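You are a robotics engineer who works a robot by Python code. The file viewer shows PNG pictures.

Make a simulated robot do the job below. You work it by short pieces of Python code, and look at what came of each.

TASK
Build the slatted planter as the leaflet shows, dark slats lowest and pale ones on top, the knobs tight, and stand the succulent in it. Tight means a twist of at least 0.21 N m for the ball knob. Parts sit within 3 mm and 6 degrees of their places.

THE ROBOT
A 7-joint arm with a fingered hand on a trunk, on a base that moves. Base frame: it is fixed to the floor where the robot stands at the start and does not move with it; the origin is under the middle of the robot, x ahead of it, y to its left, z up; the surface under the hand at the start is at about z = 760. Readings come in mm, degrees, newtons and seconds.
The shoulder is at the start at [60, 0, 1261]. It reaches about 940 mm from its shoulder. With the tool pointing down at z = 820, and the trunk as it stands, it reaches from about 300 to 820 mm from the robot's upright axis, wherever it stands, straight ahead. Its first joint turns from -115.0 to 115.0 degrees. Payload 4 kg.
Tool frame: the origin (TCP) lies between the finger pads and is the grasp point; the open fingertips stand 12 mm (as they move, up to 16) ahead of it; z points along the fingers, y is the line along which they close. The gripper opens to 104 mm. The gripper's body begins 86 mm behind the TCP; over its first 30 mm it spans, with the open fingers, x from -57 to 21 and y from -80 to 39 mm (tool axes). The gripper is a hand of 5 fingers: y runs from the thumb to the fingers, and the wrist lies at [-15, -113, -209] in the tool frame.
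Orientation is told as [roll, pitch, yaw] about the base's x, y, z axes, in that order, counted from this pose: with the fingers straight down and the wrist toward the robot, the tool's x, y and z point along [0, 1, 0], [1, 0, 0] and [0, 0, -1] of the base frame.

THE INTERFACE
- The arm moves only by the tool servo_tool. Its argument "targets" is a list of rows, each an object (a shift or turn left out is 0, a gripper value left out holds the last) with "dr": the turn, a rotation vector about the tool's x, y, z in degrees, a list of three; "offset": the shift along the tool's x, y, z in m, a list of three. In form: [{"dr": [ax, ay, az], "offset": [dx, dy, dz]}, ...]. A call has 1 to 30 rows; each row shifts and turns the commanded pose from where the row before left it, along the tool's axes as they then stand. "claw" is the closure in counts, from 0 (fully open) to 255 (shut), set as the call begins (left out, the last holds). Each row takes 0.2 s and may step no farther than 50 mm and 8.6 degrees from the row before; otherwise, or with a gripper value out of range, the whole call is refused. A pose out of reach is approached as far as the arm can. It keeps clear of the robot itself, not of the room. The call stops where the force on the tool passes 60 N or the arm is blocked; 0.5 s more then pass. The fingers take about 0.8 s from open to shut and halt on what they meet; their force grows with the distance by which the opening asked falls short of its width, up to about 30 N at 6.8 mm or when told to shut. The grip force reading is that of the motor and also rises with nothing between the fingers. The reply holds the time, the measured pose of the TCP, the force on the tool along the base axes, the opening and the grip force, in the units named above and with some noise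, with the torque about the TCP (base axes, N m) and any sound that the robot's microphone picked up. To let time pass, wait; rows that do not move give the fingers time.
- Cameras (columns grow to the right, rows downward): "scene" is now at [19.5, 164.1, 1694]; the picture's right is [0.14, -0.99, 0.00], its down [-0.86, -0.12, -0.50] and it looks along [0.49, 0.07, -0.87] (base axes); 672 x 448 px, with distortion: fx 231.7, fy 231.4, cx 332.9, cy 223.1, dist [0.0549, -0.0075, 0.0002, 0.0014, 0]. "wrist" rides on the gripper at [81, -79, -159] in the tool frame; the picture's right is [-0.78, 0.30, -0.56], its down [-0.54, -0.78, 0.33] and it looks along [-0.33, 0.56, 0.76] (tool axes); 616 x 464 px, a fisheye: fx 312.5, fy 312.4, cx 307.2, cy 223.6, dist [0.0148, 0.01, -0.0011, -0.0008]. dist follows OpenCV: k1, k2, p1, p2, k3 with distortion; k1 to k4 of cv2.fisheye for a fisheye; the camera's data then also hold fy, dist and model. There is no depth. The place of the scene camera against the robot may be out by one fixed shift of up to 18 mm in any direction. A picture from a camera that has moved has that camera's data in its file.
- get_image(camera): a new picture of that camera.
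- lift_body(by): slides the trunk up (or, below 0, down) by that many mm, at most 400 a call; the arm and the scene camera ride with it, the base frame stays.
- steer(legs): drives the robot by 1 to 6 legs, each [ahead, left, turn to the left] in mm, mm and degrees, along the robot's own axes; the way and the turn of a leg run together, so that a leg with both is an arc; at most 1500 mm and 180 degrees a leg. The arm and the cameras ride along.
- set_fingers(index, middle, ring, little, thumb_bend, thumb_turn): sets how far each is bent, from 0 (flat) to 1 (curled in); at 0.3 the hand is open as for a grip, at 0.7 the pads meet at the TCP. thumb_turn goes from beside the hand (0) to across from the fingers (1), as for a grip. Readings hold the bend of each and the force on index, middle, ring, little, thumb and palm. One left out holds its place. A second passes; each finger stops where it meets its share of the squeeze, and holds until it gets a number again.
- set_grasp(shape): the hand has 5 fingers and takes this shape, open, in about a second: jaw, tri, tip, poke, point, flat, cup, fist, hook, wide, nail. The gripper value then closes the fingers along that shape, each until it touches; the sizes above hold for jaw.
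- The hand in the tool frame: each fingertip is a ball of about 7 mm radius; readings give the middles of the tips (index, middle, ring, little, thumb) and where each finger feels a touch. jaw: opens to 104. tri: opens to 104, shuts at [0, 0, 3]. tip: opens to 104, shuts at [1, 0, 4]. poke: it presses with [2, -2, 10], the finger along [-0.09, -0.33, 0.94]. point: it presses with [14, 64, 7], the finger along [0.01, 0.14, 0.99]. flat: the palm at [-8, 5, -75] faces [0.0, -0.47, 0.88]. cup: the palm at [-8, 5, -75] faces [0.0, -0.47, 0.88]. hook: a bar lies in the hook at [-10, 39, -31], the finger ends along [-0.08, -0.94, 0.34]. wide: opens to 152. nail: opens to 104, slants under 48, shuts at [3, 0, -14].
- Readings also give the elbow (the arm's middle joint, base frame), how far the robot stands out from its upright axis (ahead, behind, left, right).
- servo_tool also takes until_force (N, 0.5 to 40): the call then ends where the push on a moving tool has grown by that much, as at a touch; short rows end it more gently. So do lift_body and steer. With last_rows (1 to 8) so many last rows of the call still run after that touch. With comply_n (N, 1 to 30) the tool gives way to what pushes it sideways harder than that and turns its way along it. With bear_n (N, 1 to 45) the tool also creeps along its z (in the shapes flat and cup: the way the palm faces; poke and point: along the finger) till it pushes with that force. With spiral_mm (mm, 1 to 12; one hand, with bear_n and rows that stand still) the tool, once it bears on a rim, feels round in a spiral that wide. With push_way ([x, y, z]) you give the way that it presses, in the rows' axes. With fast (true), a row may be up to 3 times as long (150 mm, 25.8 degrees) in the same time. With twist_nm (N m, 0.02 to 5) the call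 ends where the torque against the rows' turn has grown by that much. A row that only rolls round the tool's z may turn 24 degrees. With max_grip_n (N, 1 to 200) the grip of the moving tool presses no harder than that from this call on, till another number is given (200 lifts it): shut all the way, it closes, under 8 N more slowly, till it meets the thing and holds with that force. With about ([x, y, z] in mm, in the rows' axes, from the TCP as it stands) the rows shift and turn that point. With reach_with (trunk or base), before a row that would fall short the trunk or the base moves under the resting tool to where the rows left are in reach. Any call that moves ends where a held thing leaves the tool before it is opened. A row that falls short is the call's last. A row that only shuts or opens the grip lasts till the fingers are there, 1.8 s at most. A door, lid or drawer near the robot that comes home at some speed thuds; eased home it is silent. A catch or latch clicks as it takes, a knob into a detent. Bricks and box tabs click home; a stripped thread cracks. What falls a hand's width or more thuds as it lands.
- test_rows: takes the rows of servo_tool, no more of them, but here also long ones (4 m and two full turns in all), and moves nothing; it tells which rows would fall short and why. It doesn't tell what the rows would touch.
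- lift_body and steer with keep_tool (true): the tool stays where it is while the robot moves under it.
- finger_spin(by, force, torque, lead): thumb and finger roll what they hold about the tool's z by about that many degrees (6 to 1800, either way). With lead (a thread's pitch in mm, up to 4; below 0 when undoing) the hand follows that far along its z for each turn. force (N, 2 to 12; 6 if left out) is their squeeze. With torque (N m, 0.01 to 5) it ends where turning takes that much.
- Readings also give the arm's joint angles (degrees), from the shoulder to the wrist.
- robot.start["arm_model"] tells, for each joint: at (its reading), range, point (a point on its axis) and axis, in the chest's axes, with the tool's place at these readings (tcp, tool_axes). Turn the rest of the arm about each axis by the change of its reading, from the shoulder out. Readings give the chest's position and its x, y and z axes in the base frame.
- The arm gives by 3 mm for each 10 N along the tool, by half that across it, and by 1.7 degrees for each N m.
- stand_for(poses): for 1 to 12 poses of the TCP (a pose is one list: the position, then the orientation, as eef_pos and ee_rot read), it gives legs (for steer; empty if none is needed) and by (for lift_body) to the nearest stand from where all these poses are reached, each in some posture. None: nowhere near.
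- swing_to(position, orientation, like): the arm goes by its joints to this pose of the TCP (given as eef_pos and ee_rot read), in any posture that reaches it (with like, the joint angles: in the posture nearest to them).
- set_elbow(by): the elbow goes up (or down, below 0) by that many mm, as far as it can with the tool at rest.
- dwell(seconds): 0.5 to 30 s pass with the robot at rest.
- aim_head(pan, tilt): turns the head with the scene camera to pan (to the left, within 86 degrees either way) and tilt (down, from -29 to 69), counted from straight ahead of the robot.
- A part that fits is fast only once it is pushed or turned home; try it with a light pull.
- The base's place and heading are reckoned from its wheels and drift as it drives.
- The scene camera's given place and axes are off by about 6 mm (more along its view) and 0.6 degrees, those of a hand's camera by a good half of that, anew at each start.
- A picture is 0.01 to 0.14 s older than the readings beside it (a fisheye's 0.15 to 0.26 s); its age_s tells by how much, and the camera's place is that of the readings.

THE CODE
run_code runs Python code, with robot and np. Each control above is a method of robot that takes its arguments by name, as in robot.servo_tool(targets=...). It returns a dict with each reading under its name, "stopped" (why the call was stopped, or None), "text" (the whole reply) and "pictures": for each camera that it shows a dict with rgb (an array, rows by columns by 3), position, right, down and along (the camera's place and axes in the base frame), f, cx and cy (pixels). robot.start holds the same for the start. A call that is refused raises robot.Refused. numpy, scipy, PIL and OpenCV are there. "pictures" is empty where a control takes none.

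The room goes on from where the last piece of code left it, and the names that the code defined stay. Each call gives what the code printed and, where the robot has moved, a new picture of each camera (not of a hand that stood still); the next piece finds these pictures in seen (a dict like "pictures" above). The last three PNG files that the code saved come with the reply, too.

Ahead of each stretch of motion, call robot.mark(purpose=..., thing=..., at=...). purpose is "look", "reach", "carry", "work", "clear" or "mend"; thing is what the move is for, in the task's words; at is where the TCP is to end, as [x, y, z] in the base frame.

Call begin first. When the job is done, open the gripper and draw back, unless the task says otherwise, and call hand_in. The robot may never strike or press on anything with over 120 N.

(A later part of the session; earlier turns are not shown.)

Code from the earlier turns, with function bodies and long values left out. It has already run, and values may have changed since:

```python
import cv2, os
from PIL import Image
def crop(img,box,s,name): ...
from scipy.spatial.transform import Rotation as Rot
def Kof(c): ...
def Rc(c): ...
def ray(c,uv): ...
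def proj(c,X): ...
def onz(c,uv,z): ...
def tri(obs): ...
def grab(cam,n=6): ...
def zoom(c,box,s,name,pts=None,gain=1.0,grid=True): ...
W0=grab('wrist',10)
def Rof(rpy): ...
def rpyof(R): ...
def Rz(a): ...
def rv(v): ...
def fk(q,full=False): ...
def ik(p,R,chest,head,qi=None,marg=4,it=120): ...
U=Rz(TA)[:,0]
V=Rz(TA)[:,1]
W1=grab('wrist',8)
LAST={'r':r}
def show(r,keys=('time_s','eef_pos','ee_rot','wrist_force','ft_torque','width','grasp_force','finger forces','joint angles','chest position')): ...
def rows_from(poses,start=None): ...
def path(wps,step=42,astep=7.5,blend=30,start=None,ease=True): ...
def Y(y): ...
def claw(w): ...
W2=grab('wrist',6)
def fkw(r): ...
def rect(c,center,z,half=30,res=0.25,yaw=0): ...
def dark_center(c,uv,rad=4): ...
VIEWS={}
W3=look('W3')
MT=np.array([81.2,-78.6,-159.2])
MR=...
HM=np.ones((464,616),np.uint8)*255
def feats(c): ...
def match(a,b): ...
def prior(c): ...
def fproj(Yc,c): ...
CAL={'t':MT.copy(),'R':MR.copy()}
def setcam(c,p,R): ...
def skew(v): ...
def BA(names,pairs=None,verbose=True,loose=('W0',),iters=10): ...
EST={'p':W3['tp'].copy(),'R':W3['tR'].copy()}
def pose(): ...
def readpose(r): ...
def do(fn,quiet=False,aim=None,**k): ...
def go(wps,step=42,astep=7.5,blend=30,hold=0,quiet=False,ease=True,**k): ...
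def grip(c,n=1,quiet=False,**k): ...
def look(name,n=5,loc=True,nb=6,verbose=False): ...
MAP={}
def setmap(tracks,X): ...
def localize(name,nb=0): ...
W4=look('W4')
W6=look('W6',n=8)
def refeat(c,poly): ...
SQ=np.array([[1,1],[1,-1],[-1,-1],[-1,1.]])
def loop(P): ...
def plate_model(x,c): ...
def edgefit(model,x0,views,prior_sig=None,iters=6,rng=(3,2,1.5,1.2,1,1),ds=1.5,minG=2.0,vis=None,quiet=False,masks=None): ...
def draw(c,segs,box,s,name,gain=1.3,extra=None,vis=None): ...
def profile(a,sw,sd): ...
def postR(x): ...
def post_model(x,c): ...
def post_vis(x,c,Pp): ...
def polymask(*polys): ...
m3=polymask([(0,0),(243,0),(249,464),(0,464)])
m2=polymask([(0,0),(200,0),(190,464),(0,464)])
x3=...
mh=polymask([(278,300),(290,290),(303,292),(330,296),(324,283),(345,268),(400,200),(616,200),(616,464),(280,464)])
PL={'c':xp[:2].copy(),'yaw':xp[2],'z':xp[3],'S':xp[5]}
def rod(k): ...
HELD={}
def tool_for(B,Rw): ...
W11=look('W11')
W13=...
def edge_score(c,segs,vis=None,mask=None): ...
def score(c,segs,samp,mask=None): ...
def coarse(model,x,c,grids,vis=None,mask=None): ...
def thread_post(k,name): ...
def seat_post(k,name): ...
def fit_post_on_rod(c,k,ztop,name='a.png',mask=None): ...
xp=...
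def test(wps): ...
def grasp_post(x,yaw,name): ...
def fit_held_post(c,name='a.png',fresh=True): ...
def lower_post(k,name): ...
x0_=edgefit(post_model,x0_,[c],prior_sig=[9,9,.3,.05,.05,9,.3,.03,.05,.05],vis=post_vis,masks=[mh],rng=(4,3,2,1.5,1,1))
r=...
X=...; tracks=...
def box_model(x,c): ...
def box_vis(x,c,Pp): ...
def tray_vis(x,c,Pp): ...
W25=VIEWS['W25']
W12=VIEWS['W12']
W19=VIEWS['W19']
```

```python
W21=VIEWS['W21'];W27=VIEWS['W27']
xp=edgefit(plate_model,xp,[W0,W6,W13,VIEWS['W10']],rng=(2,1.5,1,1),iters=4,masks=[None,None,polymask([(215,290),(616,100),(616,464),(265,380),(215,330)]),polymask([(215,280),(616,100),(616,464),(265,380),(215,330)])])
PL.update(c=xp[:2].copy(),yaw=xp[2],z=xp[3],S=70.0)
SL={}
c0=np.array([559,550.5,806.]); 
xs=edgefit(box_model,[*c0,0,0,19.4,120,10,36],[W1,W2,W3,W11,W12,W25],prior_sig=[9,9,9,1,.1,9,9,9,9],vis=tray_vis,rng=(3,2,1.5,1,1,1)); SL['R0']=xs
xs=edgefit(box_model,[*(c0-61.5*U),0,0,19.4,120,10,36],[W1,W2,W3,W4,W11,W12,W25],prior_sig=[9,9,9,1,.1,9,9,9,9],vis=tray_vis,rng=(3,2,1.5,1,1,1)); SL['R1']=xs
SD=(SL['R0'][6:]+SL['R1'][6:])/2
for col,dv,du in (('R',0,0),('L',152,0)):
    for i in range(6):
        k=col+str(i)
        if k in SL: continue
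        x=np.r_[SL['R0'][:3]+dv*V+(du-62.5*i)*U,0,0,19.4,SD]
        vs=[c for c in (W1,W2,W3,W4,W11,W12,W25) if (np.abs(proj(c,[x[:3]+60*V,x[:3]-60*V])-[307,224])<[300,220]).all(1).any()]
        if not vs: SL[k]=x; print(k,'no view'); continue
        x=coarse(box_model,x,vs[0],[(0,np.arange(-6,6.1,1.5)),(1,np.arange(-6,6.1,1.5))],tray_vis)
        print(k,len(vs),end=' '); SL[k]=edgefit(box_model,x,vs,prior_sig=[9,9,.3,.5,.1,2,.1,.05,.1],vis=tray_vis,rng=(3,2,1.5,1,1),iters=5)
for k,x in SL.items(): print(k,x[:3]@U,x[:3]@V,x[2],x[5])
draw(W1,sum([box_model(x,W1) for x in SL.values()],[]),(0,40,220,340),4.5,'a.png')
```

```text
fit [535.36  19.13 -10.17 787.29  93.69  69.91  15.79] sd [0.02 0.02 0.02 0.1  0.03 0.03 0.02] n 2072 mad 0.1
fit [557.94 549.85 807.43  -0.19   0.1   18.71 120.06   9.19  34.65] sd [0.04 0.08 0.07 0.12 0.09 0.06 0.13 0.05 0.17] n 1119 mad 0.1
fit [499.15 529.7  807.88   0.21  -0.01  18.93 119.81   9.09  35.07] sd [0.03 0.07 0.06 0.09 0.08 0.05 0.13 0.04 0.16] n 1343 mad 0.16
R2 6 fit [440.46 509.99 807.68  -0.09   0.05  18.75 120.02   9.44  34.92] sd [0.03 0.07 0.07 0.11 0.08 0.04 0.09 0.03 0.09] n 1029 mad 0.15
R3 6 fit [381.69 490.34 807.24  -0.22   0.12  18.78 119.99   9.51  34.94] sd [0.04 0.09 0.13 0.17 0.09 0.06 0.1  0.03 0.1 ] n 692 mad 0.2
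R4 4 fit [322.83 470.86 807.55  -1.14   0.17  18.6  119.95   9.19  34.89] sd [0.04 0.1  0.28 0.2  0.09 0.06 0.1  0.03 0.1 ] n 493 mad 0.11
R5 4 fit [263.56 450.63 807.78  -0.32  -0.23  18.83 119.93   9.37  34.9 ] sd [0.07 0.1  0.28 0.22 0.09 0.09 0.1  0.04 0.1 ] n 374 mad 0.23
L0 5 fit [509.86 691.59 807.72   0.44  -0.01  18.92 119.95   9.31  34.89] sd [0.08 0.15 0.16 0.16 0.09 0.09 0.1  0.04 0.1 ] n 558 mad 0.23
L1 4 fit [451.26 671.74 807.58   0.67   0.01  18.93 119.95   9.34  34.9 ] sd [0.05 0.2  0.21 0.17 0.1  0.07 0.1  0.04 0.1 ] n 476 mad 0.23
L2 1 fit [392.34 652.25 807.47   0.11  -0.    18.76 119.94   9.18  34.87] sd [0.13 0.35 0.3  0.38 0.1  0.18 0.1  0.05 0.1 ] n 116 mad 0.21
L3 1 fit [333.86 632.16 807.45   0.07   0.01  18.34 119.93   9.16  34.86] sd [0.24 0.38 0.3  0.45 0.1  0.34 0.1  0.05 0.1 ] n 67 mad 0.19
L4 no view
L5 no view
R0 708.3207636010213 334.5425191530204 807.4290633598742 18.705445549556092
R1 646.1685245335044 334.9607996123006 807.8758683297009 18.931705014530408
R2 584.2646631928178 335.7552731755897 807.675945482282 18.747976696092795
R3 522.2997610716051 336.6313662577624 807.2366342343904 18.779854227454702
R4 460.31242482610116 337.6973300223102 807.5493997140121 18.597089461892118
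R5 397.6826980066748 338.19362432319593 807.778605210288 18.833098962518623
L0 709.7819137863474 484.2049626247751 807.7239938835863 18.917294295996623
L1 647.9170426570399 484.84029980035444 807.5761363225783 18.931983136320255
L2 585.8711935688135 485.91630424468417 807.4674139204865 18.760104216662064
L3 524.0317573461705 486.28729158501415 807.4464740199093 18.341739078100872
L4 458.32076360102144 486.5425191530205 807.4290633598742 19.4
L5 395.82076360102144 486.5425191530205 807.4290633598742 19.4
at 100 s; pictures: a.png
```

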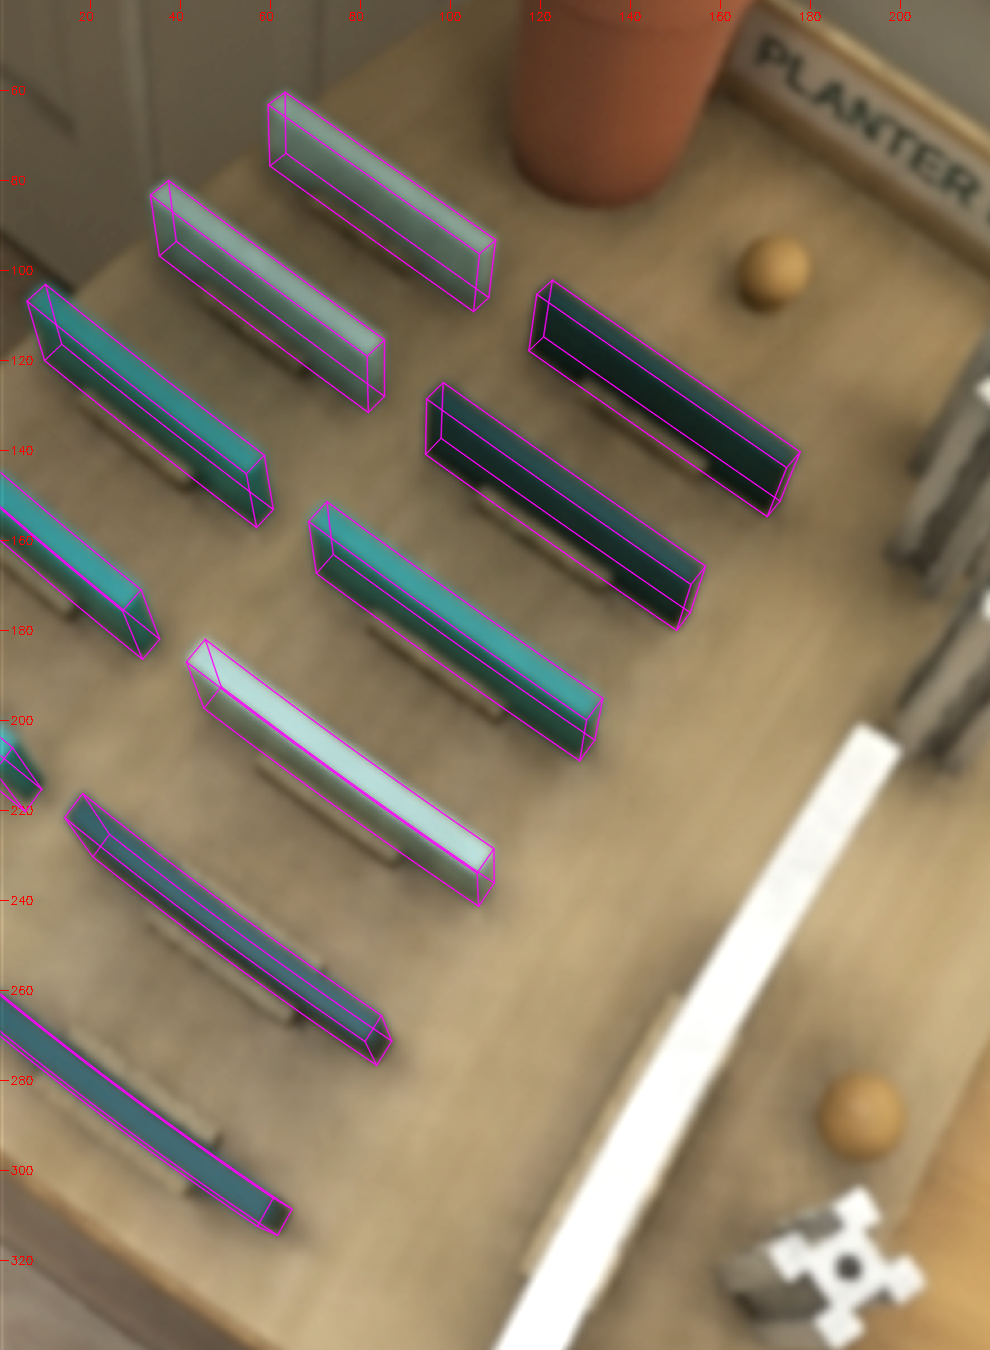

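```python
NAMES=['W0','W1','W2','W3','W4','W6','W10','W11','W12','W13','W18','W19','W20','W21','W25','W26','W27']
def refit_all():
    global xp
    xp=edgefit(plate_model,xp,[W0,W6,W13,VIEWS['W10']],rng=(2,1.5,1,1),iters=4,masks=[None,None,polymask([(215,290),(616,100),(616,464),(265,380),(215,330)]),polymask([(215,280),(616,100),(616,464),(265,380),(215,330)])])
    edgefit(post_model,x3,[W1,W2,W3],prior_sig=[9,9,9,.05,.05,9,9,9,9,9],vis=post_vis,masks=[None,m2,m3])
    edgefit(post_model,x0_,[W11,W25,W19],prior_sig=[9,9,9,.05,.05,9,9,9,9,9],vis=post_vis,masks=[HM,mh,None])
    edgefit(box_model,SL['R0'],[W1,W2,W3,W11,W12,W25,W19],prior_sig=[9,9,9,1,.1,9,9,9,9],vis=tray_vis,rng=(3,2,1.5,1,1,1))
for i in range(2):
    tracks,X=BA(NAMES,verbose=False,iters=25); print(CAL['t']-MT,np.degrees(Rot.from_matrix(MR.T@CAL['R']).as_rotvec())); refit_all()
```

```text
[ 0.18 -2.25 -0.93] [ 0.02 -0.1  -0.06]
fit [535.28  19.16 -10.17 787.32  93.69  69.91  15.79] sd [0.02 0.02 0.02 0.1  0.03 0.03 0.02] n 2073 mad 0.1
fit [389.64 276.16 885.41  -0.01  -0.05  -9.9  111.28  14.96   5.54   5.94] sd [0.07 0.09 0.23 0.04 0.04 0.14 1.59 0.03 0.04 0.06] n 625 mad 0.15
fit [656.6  470.99 885.3    0.14  -0.02  23.25 113.91  15.03   5.38   6.01] sd [0.06 0.04 0.1  0.03 0.04 0.15 0.59 0.04 0.05 0.07] n 747 mad 0.31
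fit [557.86 549.84 807.48  -0.22   0.19  18.7  120.06   9.19  34.58] sd [0.04 0.07 0.07 0.12 0.09 0.06 0.13 0.05 0.17] n 1121 mad 0.09
[ 0.18 -2.25 -0.93] [ 0.02 -0.1  -0.06]
fit [535.28  19.16 -10.17 787.32  93.69  69.91  15.79] sd [0.02 0.02 0.02 0.1  0.03 0.03 0.02] n 2073 mad 0.1
fit [389.64 276.16 885.41  -0.01  -0.05  -9.9  111.28  14.96   5.54   5.94] sd [0.07 0.09 0.23 0.04 0.04 0.14 1.59 0.03 0.04 0.06] n 625 mad 0.15
fit [656.6  470.99 885.3    0.14  -0.02  23.25 113.91  15.03   5.38   6.01] sd [0.06 0.04 0.1  0.03 0.04 0.15 0.59 0.04 0.05 0.07] n 747 mad 0.31
fit [557.86 549.84 807.48  -0.22   0.19  18.7  120.06   9.19  34.58] sd [0.04 0.07 0.07 0.12 0.09 0.06 0.13 0.05 0.17] n 1121 mad 0.09
at 100 s; pictures: none, as the robot has not moved
```

```python
setmap(tracks,X); PL.update(c=xp[:2].copy(),yaw=xp[2],z=xp[3],S=70.0)
TA=18.8; U=Rz(TA)[:,0]; V=Rz(TA)[:,1]; SD=np.array([120,9.2,35.6]); PD=[114,15.0,5.55,5.95]
SL['L4'][:3]=SL['L3'][:3]-62*U; SL['L5'][:3]=SL['L3'][:3]-124*U
for k in SL: SL[k][2:9]=[807.5,0,0,TA,*SD]
localize('W30'); c=VIEWS['W30']; EST['p'],EST['R']=c['tp'].copy(),c['tR'].copy()
OFF=13
def slat_tcp(k,z): return np.r_[(SL[k][:3]+OFF*V)[:2],z]
robot.mark(purpose="clear",thing="post",at=[483,99,950])
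p,R=pose()
r=grip(claw(50),quiet=True)
r=go([(p+[0,0,65],R)],quiet=True)
robot.mark(purpose="reach",thing="dark slat",at=slat_tcp('R1',799).round(1).tolist())
r=go([([500,150,1005],Y(-3)),([510,400,1000],Y(14)),(slat_tcp('R1',920),Y(TA)),(slat_tcp('R1',840),Y(TA))],blend=60,claw=claw(32)); print(r['fingertips'])
c=look('S1')
mo=polymask([(268,300),(285,297),(320,305),(345,265),(312,262),(290,245),(300,215),(340,165),(616,100),(616,464),(268,464)])
x=coarse(box_model,SL['R1'],c,[(0,np.arange(-4,4.1,1)),(1,np.arange(-4,4.1,1))],tray_vis,mo)
x=edgefit(box_model,x,[c],prior_sig=[9,9,.3,.5,.1,2,.1,.05,.1],vis=tray_vis,masks=[mo]); print(SL['R1'])
draw(c,box_model(x,c),(150,170,400,370),5,'a.png',vis=lambda P:tray_vis(x,c,P))
```

```text
W30 n 193 inl 154 tcp [482.52  98.69 877.22] [ -0.37   0.47 -10.22] corr [-0.61 -0.3   0.39 -0.01 -0.01  0.05]
stopped: None | time_s 106.8 | eef_pos [498.0, 541.7, 839.1] | ee_rot [-0.2, 0.1, 18.6] | wrist_force [1.0, -0.1, 0.0] | ft_torque [0.04, 0.01, -0.03] | width 30.8 | grasp_force 0.1 | finger forces [0.0, 0.0, 0.1, 0.1, 0.0, 0.1] | joint angles [-32.0, 75.4, -20.8, 83.5, -5.5, -10.3, 38.5] | chest position [-46.4, 194.3, 1265.1]
   + ["joints allow a turn about the tool's z of: [120.0, -30.0]"]
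[[7.9, 24.1, 4.2], [-9.2, 23.7, 4.0], [-24.9, -7.9, -55.4], [-36.4, -8.4, -60.7], [0.2, -24.0, 2.5]]
S1 n 27 inl 12 tcp [496.88 541.95 838.  ] [-0.21  0.11 18.58] corr [-0.44  0.66 -0.74  0.02  0.01 -0.02]
fit [499.42 529.42 807.47  -0.02   0.02  18.68 120.     9.18  35.61] sd [0.15 0.13 0.29 0.33 0.09 0.17 0.1  0.04 0.1 ] n 148 mad 0.08
[499.15 529.7  807.5    0.     0.    18.8  120.     9.2   35.6 ]
at 107 s; pictures: scene, wrist, a.png
```

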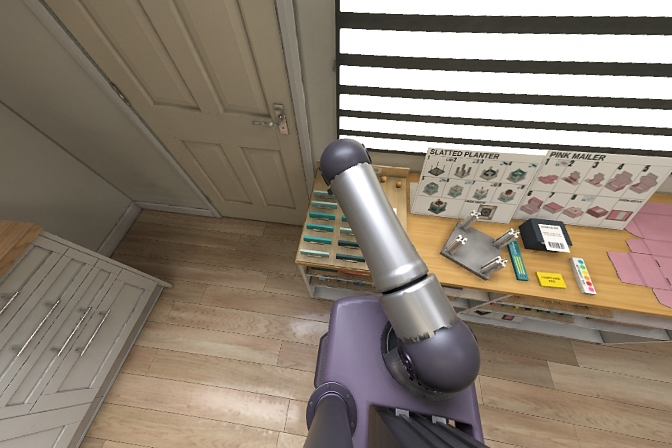

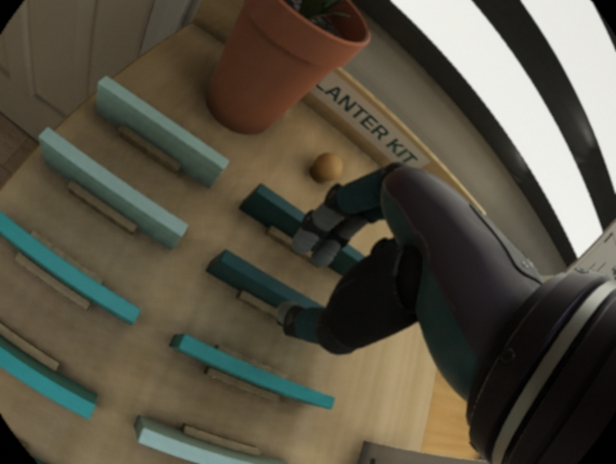

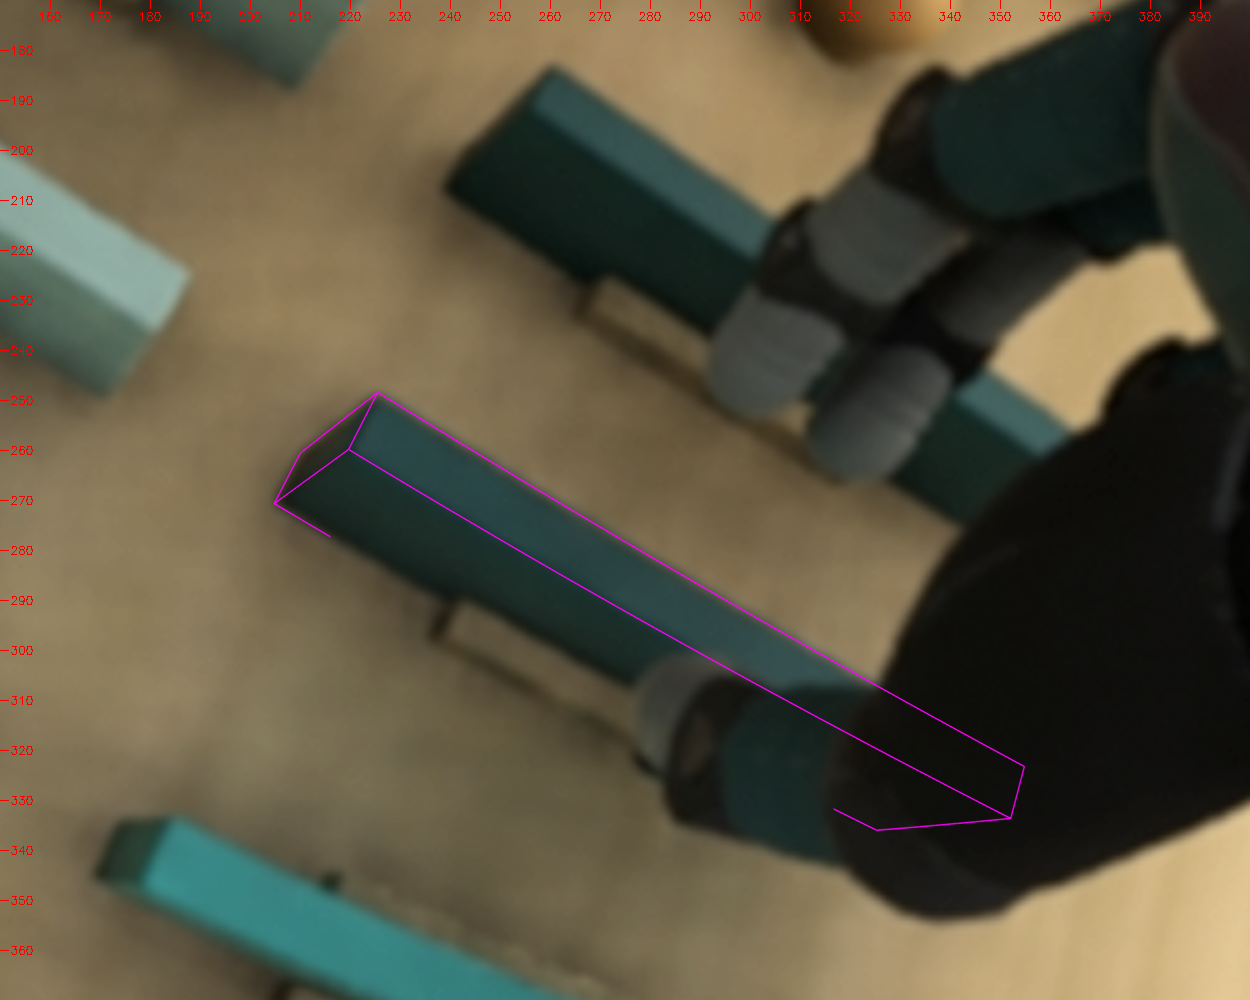

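```python
mc=polymask([(274,290),(290,283),(322,290),(350,262),(318,275),(292,262),(286,245),(300,215),(340,165),(616,100),(616,464),(274,464)])
def grasp_slat(k,x,name,F=12):
    tgt=np.r_[(x[:3]+OFF*Rz(x[5])[:,1])[:2],799.5]
    go([(tgt+[0,0,20],Y(x[5])),(tgt,Y(x[5]))],step=18,blend=8,quiet=True)
    c=look(name,n=4)
    x=coarse(box_model,x,c,[(0,np.arange(-3,3.1,1)),(1,np.arange(-3,3.1,1))],tray_vis,mo)
    x=edgefit(box_model,x,[c],prior_sig=[9,9,.5,.5,.1,2,.1,.05,.1],vis=tray_vis,masks=[mo],quiet=True)
    p,R=pose(); e=R.T@(x[:3]-p); print('slat top in tool',e)
    assert abs(e[1])<5 and abs(e[0]+OFF)<6
    if abs(e[1])>1.2: go([(p+R@[0,e[1],0],R)],claw=claw(20),quiet=True)
    r=grip(255,max_grip_n=F); print(r['fingertips'])
    HELD.update(top=np.array([e[0],0,e[2]]),R=R.T@Rz(x[5])); HELD['b']=HELD['top']+[0,0,SD[2]]
    return r
WALL={'AB':(-0,'AB'),'CD':(0,'CD'),'DA':(-90,'DA'),'BC':(-90,'BC')}
POST={k:np.r_[rod(k),PL['yaw']] for k in 'ABCD'}
def wall_pose(w,z):
    a,b=POST[w[0]][:2],POST[w[1]][:2]; d=b-a; yaw=np.degrees(np.arctan2(d[1],d[0])); y0=PL['yaw']+WALL[w][0]
    yaw=y0+((yaw+90-y0+90)%180-90)
    return np.r_[(a+b)/2,z],Rz(yaw)
ZP=PL['z']+108
r=grasp_slat('R1',x,'S2')
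if 3<r['width']<12:
    robot.mark(purpose="carry",thing="dark slat",at=tool_for(*wall_pose('AB',PL['z']))[0].round(1).tolist())
    p,R=pose(); q,Rq=tool_for(*wall_pose('AB',ZP+30))
    r=go([(p+[0,0,70],R),([535,450,1000],Y(14)),([595,100,1000],Y(-8)),(q+[0,0,35],Rq),(q,Rq)],blend=50); print(r['fingertips'])
    c=look('S3',n=6)
    zoom(c,(100,130,400,400),4.4,'a.png',gain=1.3)
```

```text
S2 n 28 inl 14 tcp [495.77 540.25 800.36] [-0.18  0.1  18.5 ] corr [ 0.07 -0.22  0.24 -0.    0.    0.03]
slat top in tool [-10.92   0.14  -7.03]
stopped: None | time_s 109.9 | eef_pos [496.0, 540.9, 799.8] | ee_rot [-0.2, 0.1, 18.6] | wrist_force [-0.4, 1.0, 0.5] | ft_torque [0.01, 0.01, -0.02] | width 4.3 | grasp_force 12.5 | finger forces [6.8, 5.6, 0.0, 0.0, 11.3, 0.1] | joint angles [-32.3, 81.4, -21.4, 79.6, -3.4, -12.0, 38.8] | chest position [-46.2, 194.5, 1265.1]
   + ['mean force: [0.26, -0.09, -0.03]', 'touch: [[10.2, 4.9, 6.0], [-8.6, 4.7, 3.5], -, -, [-0.1, -5.8, 3.0]]', "joints allow a turn about the tool's z of: [110.0, -30.0]"]
[[9.3, 10.9, 5.4], [-8.5, 10.2, 4.2], [-24.8, -6.6, -62.1], [-36.4, -7.2, -66.6], [-0.3, -9.7, 3.4]]
stopped: None | time_s 115.2 | eef_pos [606.1, 16.1, 951.0] | ee_rot [-0.1, 0.1, -10.1] | wrist_force [-0.6, -0.5, -0.5] | ft_torque [0.03, 0.01, -0.02] | width 4.3 | grasp_force 12.4 | finger forces [6.3, 5.4, 0.0, 0.0, 11.7, 0.0] | joint angles [48.7, 61.2, 12.7, 81.9, -31.6, 1.9, 14.1] | chest position [-46.3, 191.4, 1264.4]
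   + ['touch: [[7.2, 4.6, 4.5], [-9.1, 4.5, 4.2], -, -, [0.5, -4.6, 3.1]]', "joints allow a turn about the tool's z of: [130.0, -100.0]"]
[[8.0, 8.4, 4.0], [-8.5, 10.2, 4.2], [-24.8, -4.6, -64.8], [-36.9, -5.8, -70.5], [-0.3, -9.7, 3.4]]
S3 n 296 inl 246 tcp [606.74  16.32 950.5 ] [ -0.15   0.02 -10.16] corr [ 0.36 -0.21  0.06 -0.02 -0.01  0.03]
at 115 s; pictures: scene, wrist, a.png
```

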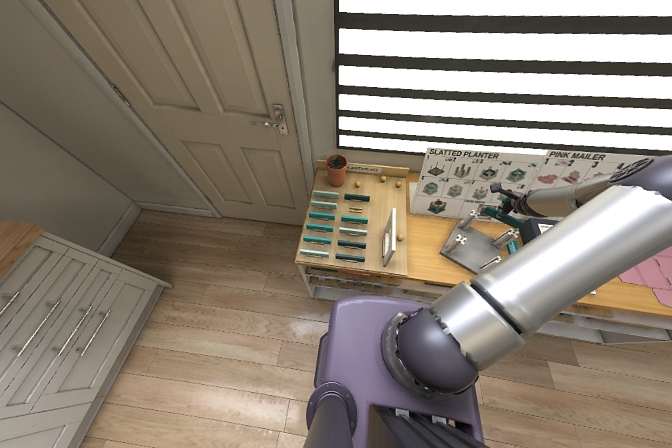

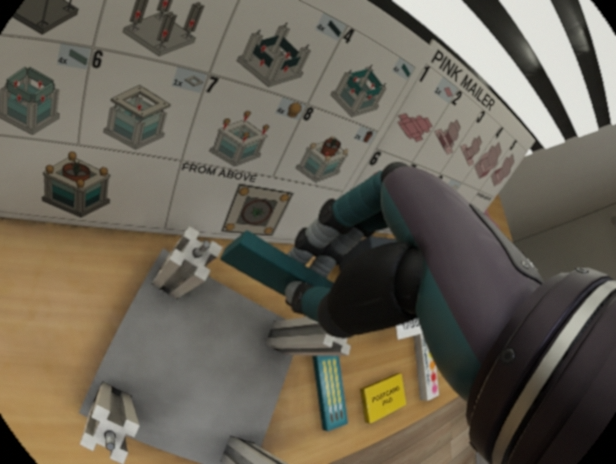

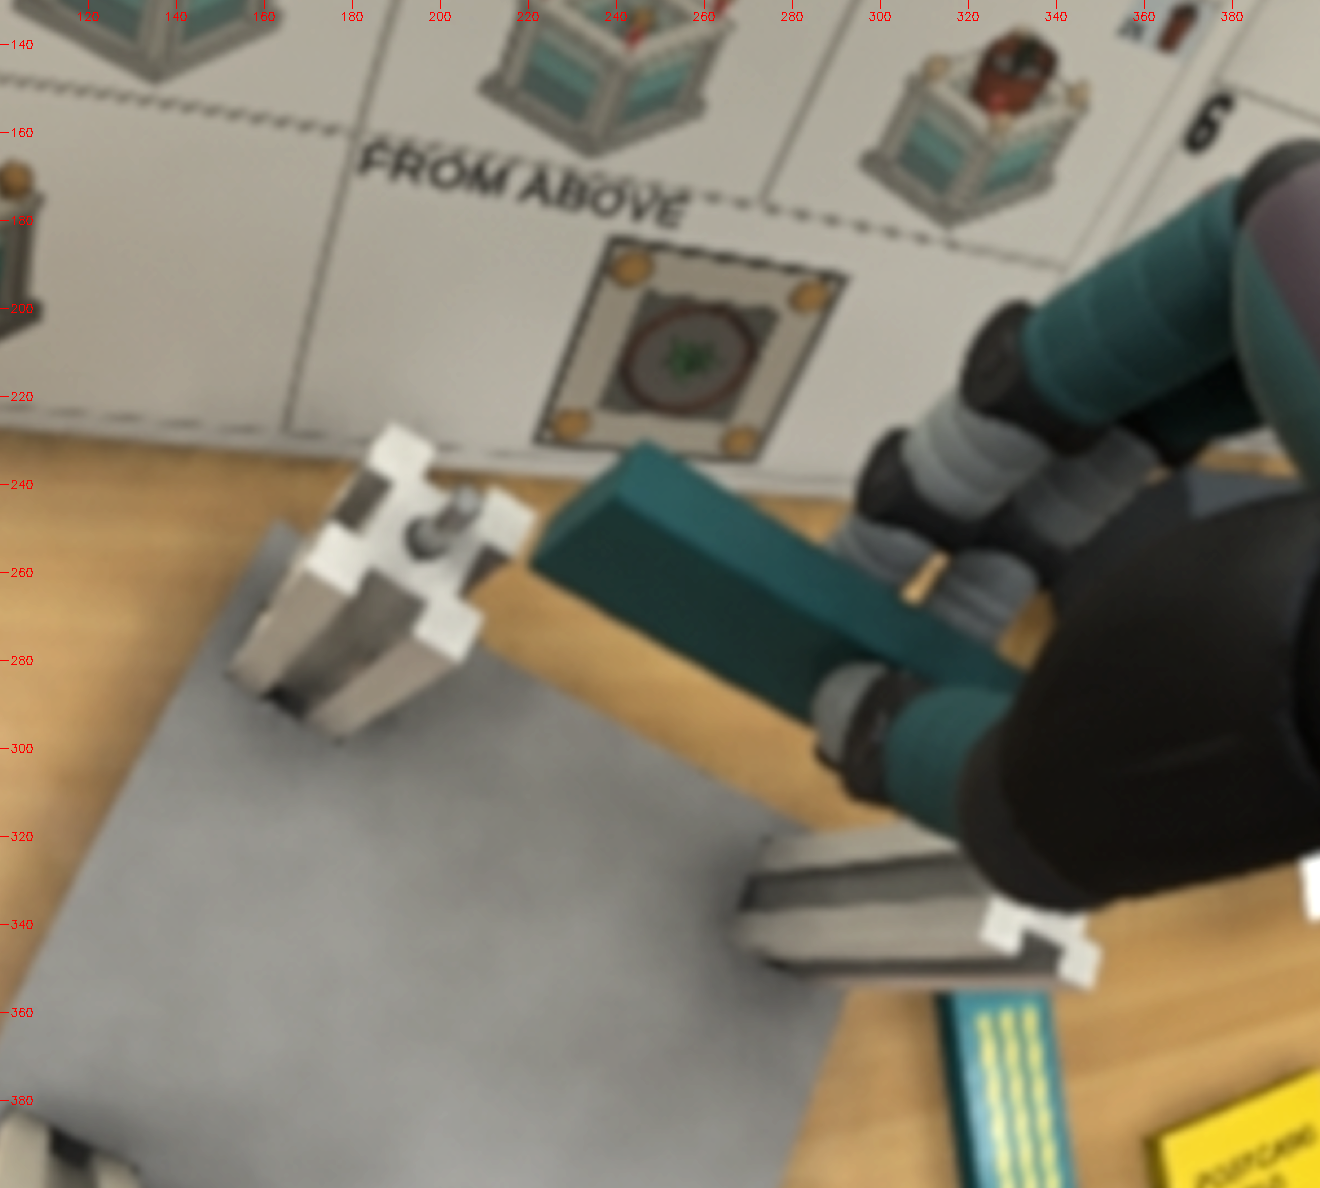

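```python
mc=polymask([(282,291),(290,279),(303,279),(327,284),(336,266),(326,274),(290,253),(288,245),(300,215),(340,165),(616,100),(616,330),(355,338),(330,338),(316,322),(285,308)])
def held_x(c):
    p,R=c['tp'],c['tR']; Rw=R@HELD['R']; yaw=np.degrees(np.arctan2(Rw[1,0],Rw[0,0])); tl=np.degrees(Rot.from_matrix(Rw@Rz(yaw).T).as_rotvec())
    return np.array([*(p+R@HELD['top']),tl[0],tl[1],yaw,*SD])
def fit_held_slat(c,name='a.png',wide=True):
    p,R=c['tp'],c['tR']; x0=held_x(c)
    # deviations in the slat's own frame: d = along normal, along length, up, roll (about length), pitch (about normal), yaw
    Rb=postR(x0)
    def tox(d):
        Rw=Rb@rv([d[4],0,0])@rv([0,d[3],0])@Rz(d[5]); yaw=np.degrees(np.arctan2(Rw[1,0],Rw[0,0])); tl=np.degrees(Rot.from_matrix(Rw@Rz(yaw).T).as_rotvec())
        piv=np.array([0,OFF,-12.]); t=x0[:3]+Rb@(piv+d[:3])-Rw@piv
        return np.array([*t,tl[0],tl[1],yaw,*SD])
    mod=lambda d,c:box_model(tox(d),c); vis=lambda d,c,P:box_vis(tox(d),c,P)
    d=np.zeros(6)
    if wide:
        d=coarse(mod,d,c,[(0,np.arange(-2,2.1,1)),(1,[-1.5,0,1.5]),(3,np.arange(-9,9.1,3)),(5,np.arange(-8,8.1,1.33))],vis,mc)
    d=edgefit(mod,d,[c],prior_sig=[3,3,0.7,9,1.5,9],vis=vis,masks=[mc],iters=7,rng=(3,3,2,1.5,1.2,1,1),minG=1.2); x=tox(d)
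    Rw=postR(x); bot=x[:3]-SD[2]*Rw[:,2]
    HELD.update(top=R.T@(x[:3]-p),R=R.T@Rw,b=R.T@(bot-p),n=len(LAST['e'])); print('slat bottom',bot,'tilt/yaw',x[3:6],'in tool top',HELD['top'],'bot',HELD['b'])
    return x,bot
def top_model(x,c):
    pr=profile(*PD[1:]); return loop(np.r_[x[:2],x[3]]+np.c_[pr,np.zeros(20)]@Rz(x[2]).T)
def hullmask(c,x,grow=2):
    S=np.array([s for s in box_model(x,c)]); Pp=np.concatenate([S[:,0]+t*(S[:,1]-S[:,0]) for t in np.linspace(0,1,6)])
    m=np.ones((464,616),np.uint8); cv2.fillConvexPoly(m,cv2.convexHull(proj(c,Pp).round().astype(np.int32)),0); return cv2.erode(m,np.ones((2*grow+1,)*2,np.uint8))
def fit_posts(c,mask,keys='ABCD'):
    out={}
    for k in keys:
        x=np.array([*POST[k][:2],ZP,0,0,POST[k][2],108,*PD[1:]]); u=proj(c,np.array([s[0] for s in post_model(x,c)[:20]])).round().astype(int)
        ok=(u[:,0]>3)&(u[:,0]<612)&(u[:,1]>3)&(u[:,1]<460); nv=mask[u[ok,1],u[ok,0]].sum()
        if nv<4: continue
        try: x=edgefit(post_model,x,[c],prior_sig=[3,3,.15,.2,.2,2,.3,.03,.05,.05],vis=post_vis,masks=[mask],iters=5,rng=(2.5,2,1.5,1,1),quiet=True)
        except Exception as ex: print(k,ex); continue
        out[k]=x; print('  post',k,'nv',nv,'n',len(LAST['e']),'mad',np.median(np.abs(LAST['e'])).round(2),x[[0,1,5]],'d',x[[0,1,5]]-POST[k])
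    return out
def show_slat(c,x,ps,name='a.png',box=(130,190,390,400),s=4.5):
    o=zoom(c,box,s,None,gain=1.3)
    def dr(segs,vis):
        for sg in segs:
            A,B=np.array(sg[0]),np.array(sg[1]); Pp=A+np.linspace(0,1,25)[:,None]*(B-A); u=(proj(c,Pp)-box[:2])*s; ok=vis(Pp)
            for i in range(24):
                if ok[i] and ok[i+1] and np.abs(u[i]).max()<5000: cv2.line(o,tuple((u[i]*16).astype(int).tolist()),tuple((u[i+1]*16).astype(int).tolist()),(255,0,255),1,cv2.LINE_AA,4)
    if x is not None: dr(box_model(x,c),lambda P:box_vis(x,c,P))
    for y in ps.values(): dr(post_model(y,c)[:20],lambda P:post_vis(y,c,P))
    Image.fromarray(o).save(name)
xs,bot=fit_held_slat(c); ps=fit_posts(c,mc*hullmask(c,xs)); show_slat(c,xs,ps,box=(70,210,390,464),s=4)
```

```text
fit [-1.14 -0.43  0.73  0.92 -0.68  0.82] sd [0.3  0.13 0.6  0.17 0.3  0.18] n 169 mad 0.16
slat bottom [603.44   5.14 922.84] tilt/yaw [-0.48  0.94 -9.28] in tool top [-11.21  -0.76  -7.9 ] bot [-11.52  -1.27  27.69]
  post A nv 18 n 270 mad 0.15 [616.19  76.19 -11.08] d [-0.34  0.49 -0.92]
  post B nv 8 n 269 mad 0.14 [591.16 -61.68  -9.73] d [-0.66  0.42  0.44]
  post D nv 19 n 274 mad 0.13 [478.75 100.52 -10.75] d [ 0.01  0.1  -0.58]
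at 115 s; pictures: a.png
```

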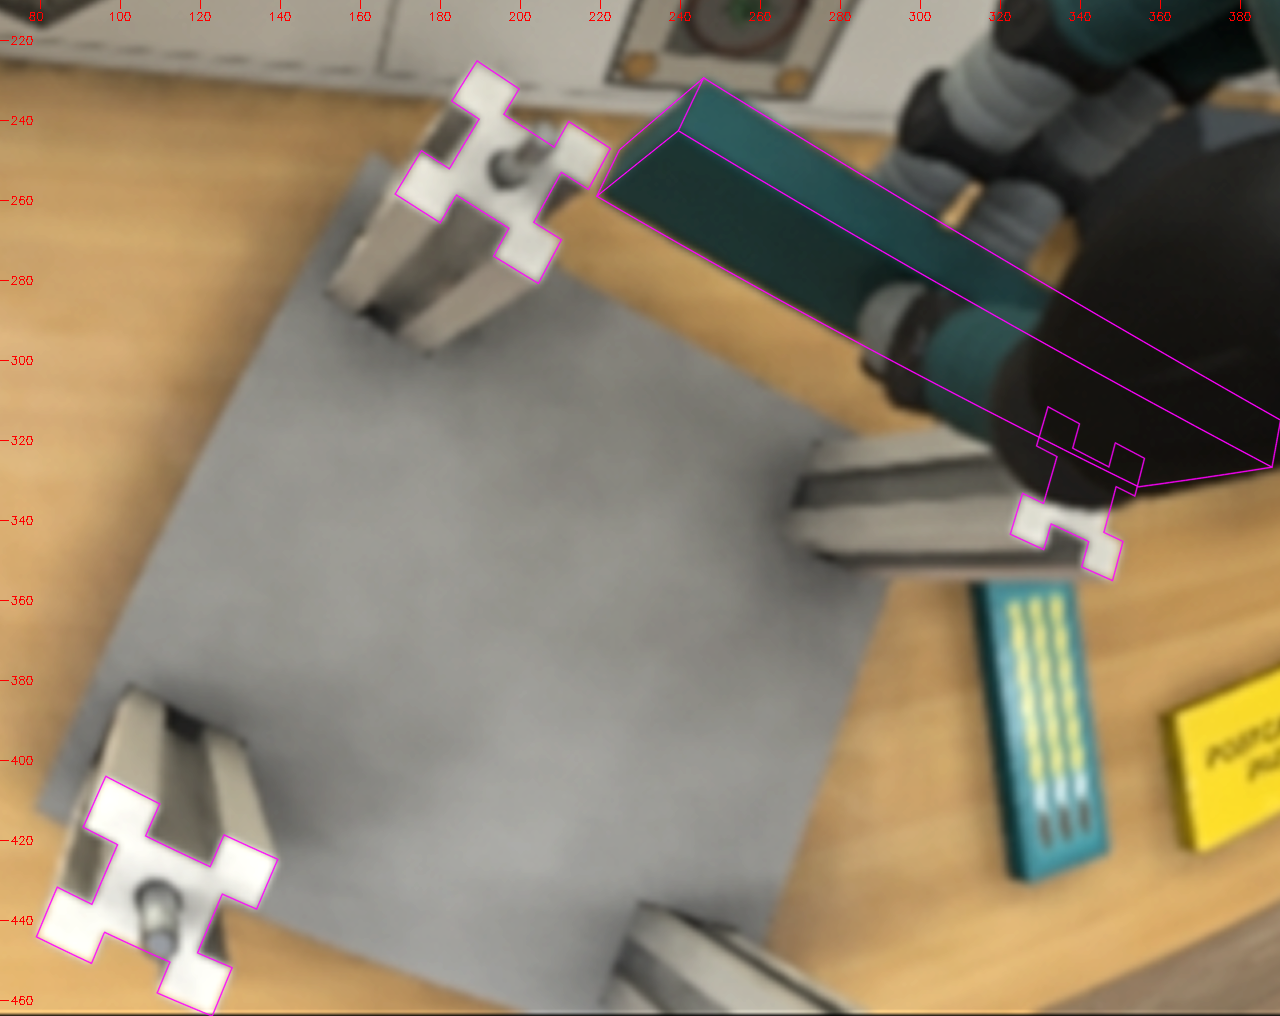

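```python
def wall_from(w,ps,z):
    sv={k:POST[k].copy() for k in 'ABCD'}; ds=[ps[k][:2]-POST[k][:2] for k in w if k in ps]
    if not ds: ds=[ps[k][:2]-POST[k][:2] for k in ps] or [np.zeros(2)]
    B,Rw=wall_pose(w,z); B[:2]+=np.mean(ds,0); return B,Rw
for k in ps: POST[k]=ps[k][[0,1,5]].copy()
def enter_slat(w,name):
    go([tool_for(*wall_pose(w,ZP+5))],step=15,hold=1,quiet=True)
    c=look(name,n=5); xs,bot=fit_held_slat(c,wide=True); ps=fit_posts(c,mc*hullmask(c,xs),w); show_slat(c,xs,ps)
    B,Rw=wall_from(w,ps,ZP+2); yw=np.degrees(np.arctan2(Rw[1,0],Rw[0,0])); print('miss',Rw.T@(B-bot),'yaw',yw-xs[5])
    if np.linalg.norm((B-bot)[:2])>3.5 or abs(yw-xs[5])>2.5 or HELD['n']<90: return None
    q,R=tool_for(B,Rw)
    return go([(q,R),(q+[0,0,-22],R)],step=4,blend=1,ease=False,until_force=3)
def lower_slat(w,level,name):
    zb=PL['z']+36*level
    p,R=pose(); dz=zb-4-(p+R@HELD['b'])[2]
    r=go([(p+[0,0,dz],R)],step=8,ease=False,until_force=5)
    c=look(name,n=4); xs,bot=fit_held_slat(c,wide=False); print('rest z wanted',zb,'is',bot[2]); show_slat(c,xs,{},name='b.png',box=(100,130,400,400),s=3.5)
    return r,xs,bot
r=enter_slat('AB','S4')
if r is not None and r['stopped'] is None: r,xs,bot=lower_slat('AB',0,'S5')
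```

```text
S4 n 307 inl 254 tcp [605.9   19.62 930.4 ] [  0.4   -0.49 -11.17] corr [-0.3  -0.03  0.22  0.03 -0.06 -0.06]
fit [-0.28  0.48  0.55 -0.19  1.38  0.67] sd [0.3  0.15 0.59 0.17 0.38 0.21] n 167 mad 0.15
slat bottom [602.83   9.75 902.86] tilt/yaw [ 1.3  -0.1  -9.62] in tool top [-11.01  -0.93  -8.14] bot [-10.46  -1.34  27.45]
  post A nv 17 n 269 mad 0.22 [616.12  76.26 -11.23] d [-0.08  0.08 -0.15]
  post B nv 8 n 252 mad 0.21 [591.22 -61.25  -9.72] d [0.07 0.43 0.01]
miss [ 1.22 -2.06 -5.55] yaw -0.6732574400971298
stopped: None | time_s 118.1 | eef_pos [608.9, 18.3, 902.9] | ee_rot [-0.6, -0.7, -11.7] | wrist_force [-0.1, 0.3, -0.6] | ft_torque [-0.02, 0.01, 0.04] | width 3.5 | grasp_force 11.9 | finger forces [5.8, 5.3, 0.1, 0.0, 11.1, 0.1] | joint angles [43.1, 66.9, 5.2, 79.8, -28.1, -4.4, 16.5] | chest position [-46.1, 191.5, 1264.4]
   + ['touch: [[7.1, 5.4, 3.4], [-8.9, 4.8, 4.1], -, -, [0.3, -4.9, 2.7]]', "joints allow a turn about the tool's z of: [130.0, -100.0]"]
stopped: stopped in row 12: the force on the tool changed by as much as was asked; the commanded pose now lies on the row's line, as far along as the tool got | time_s 122.7 | eef_pos [608.9, 19.3, 813.9] | ee_rot [-0.7, -0.7, -11.7] | wrist_force [-1.0, -2.1, 2.1] | ft_torque [0.03, 0.01, -0.01] | width 3.7 | grasp_force 12.7 | finger forces [6.3, 5.5, 0.0, 0.0, 12.0, 0.0] | joint angles [39.5, 79.6, -0.1, 71.0, -31.1, -9.6, 23.4] | chest position [-46.8, 191.9, 1263.8]
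   + ['touch: [[7.6, 4.7, 4.4], [-8.6, 4.6, 3.9], -, -, [0.1, -4.8, 2.8]]', "joints allow a turn about the tool's z of: [110.0, -10.0]", "stopped in row 12: the force on the tool changed by as much as was asked; the commanded pose now lies on the row's line, as far along as the tool got"]
S5 n 160 inl 110 tcp [608.49  18.8  813.36] [ -0.66  -0.78 -11.76] corr [-0.88  0.21 -0.09 -0.02 -0.03 -0.  ]
fit [-0.48 -0.37  0.32  0.13  0.11  0.36] sd [0.33 0.33 0.65 0.23 0.81 0.45] n 105 mad 0.19
slat bottom [604.85   8.21 786.31] tilt/yaw [ 0.33 -0.07 -9.86] in tool top [-11.42  -1.29  -8.44] bot [-10.8   -1.77  27.15]
rest z wanted 787.3174691758551 is 786.3119423228316
at 123 s; pictures: scene, wrist, a.png, b.png
```

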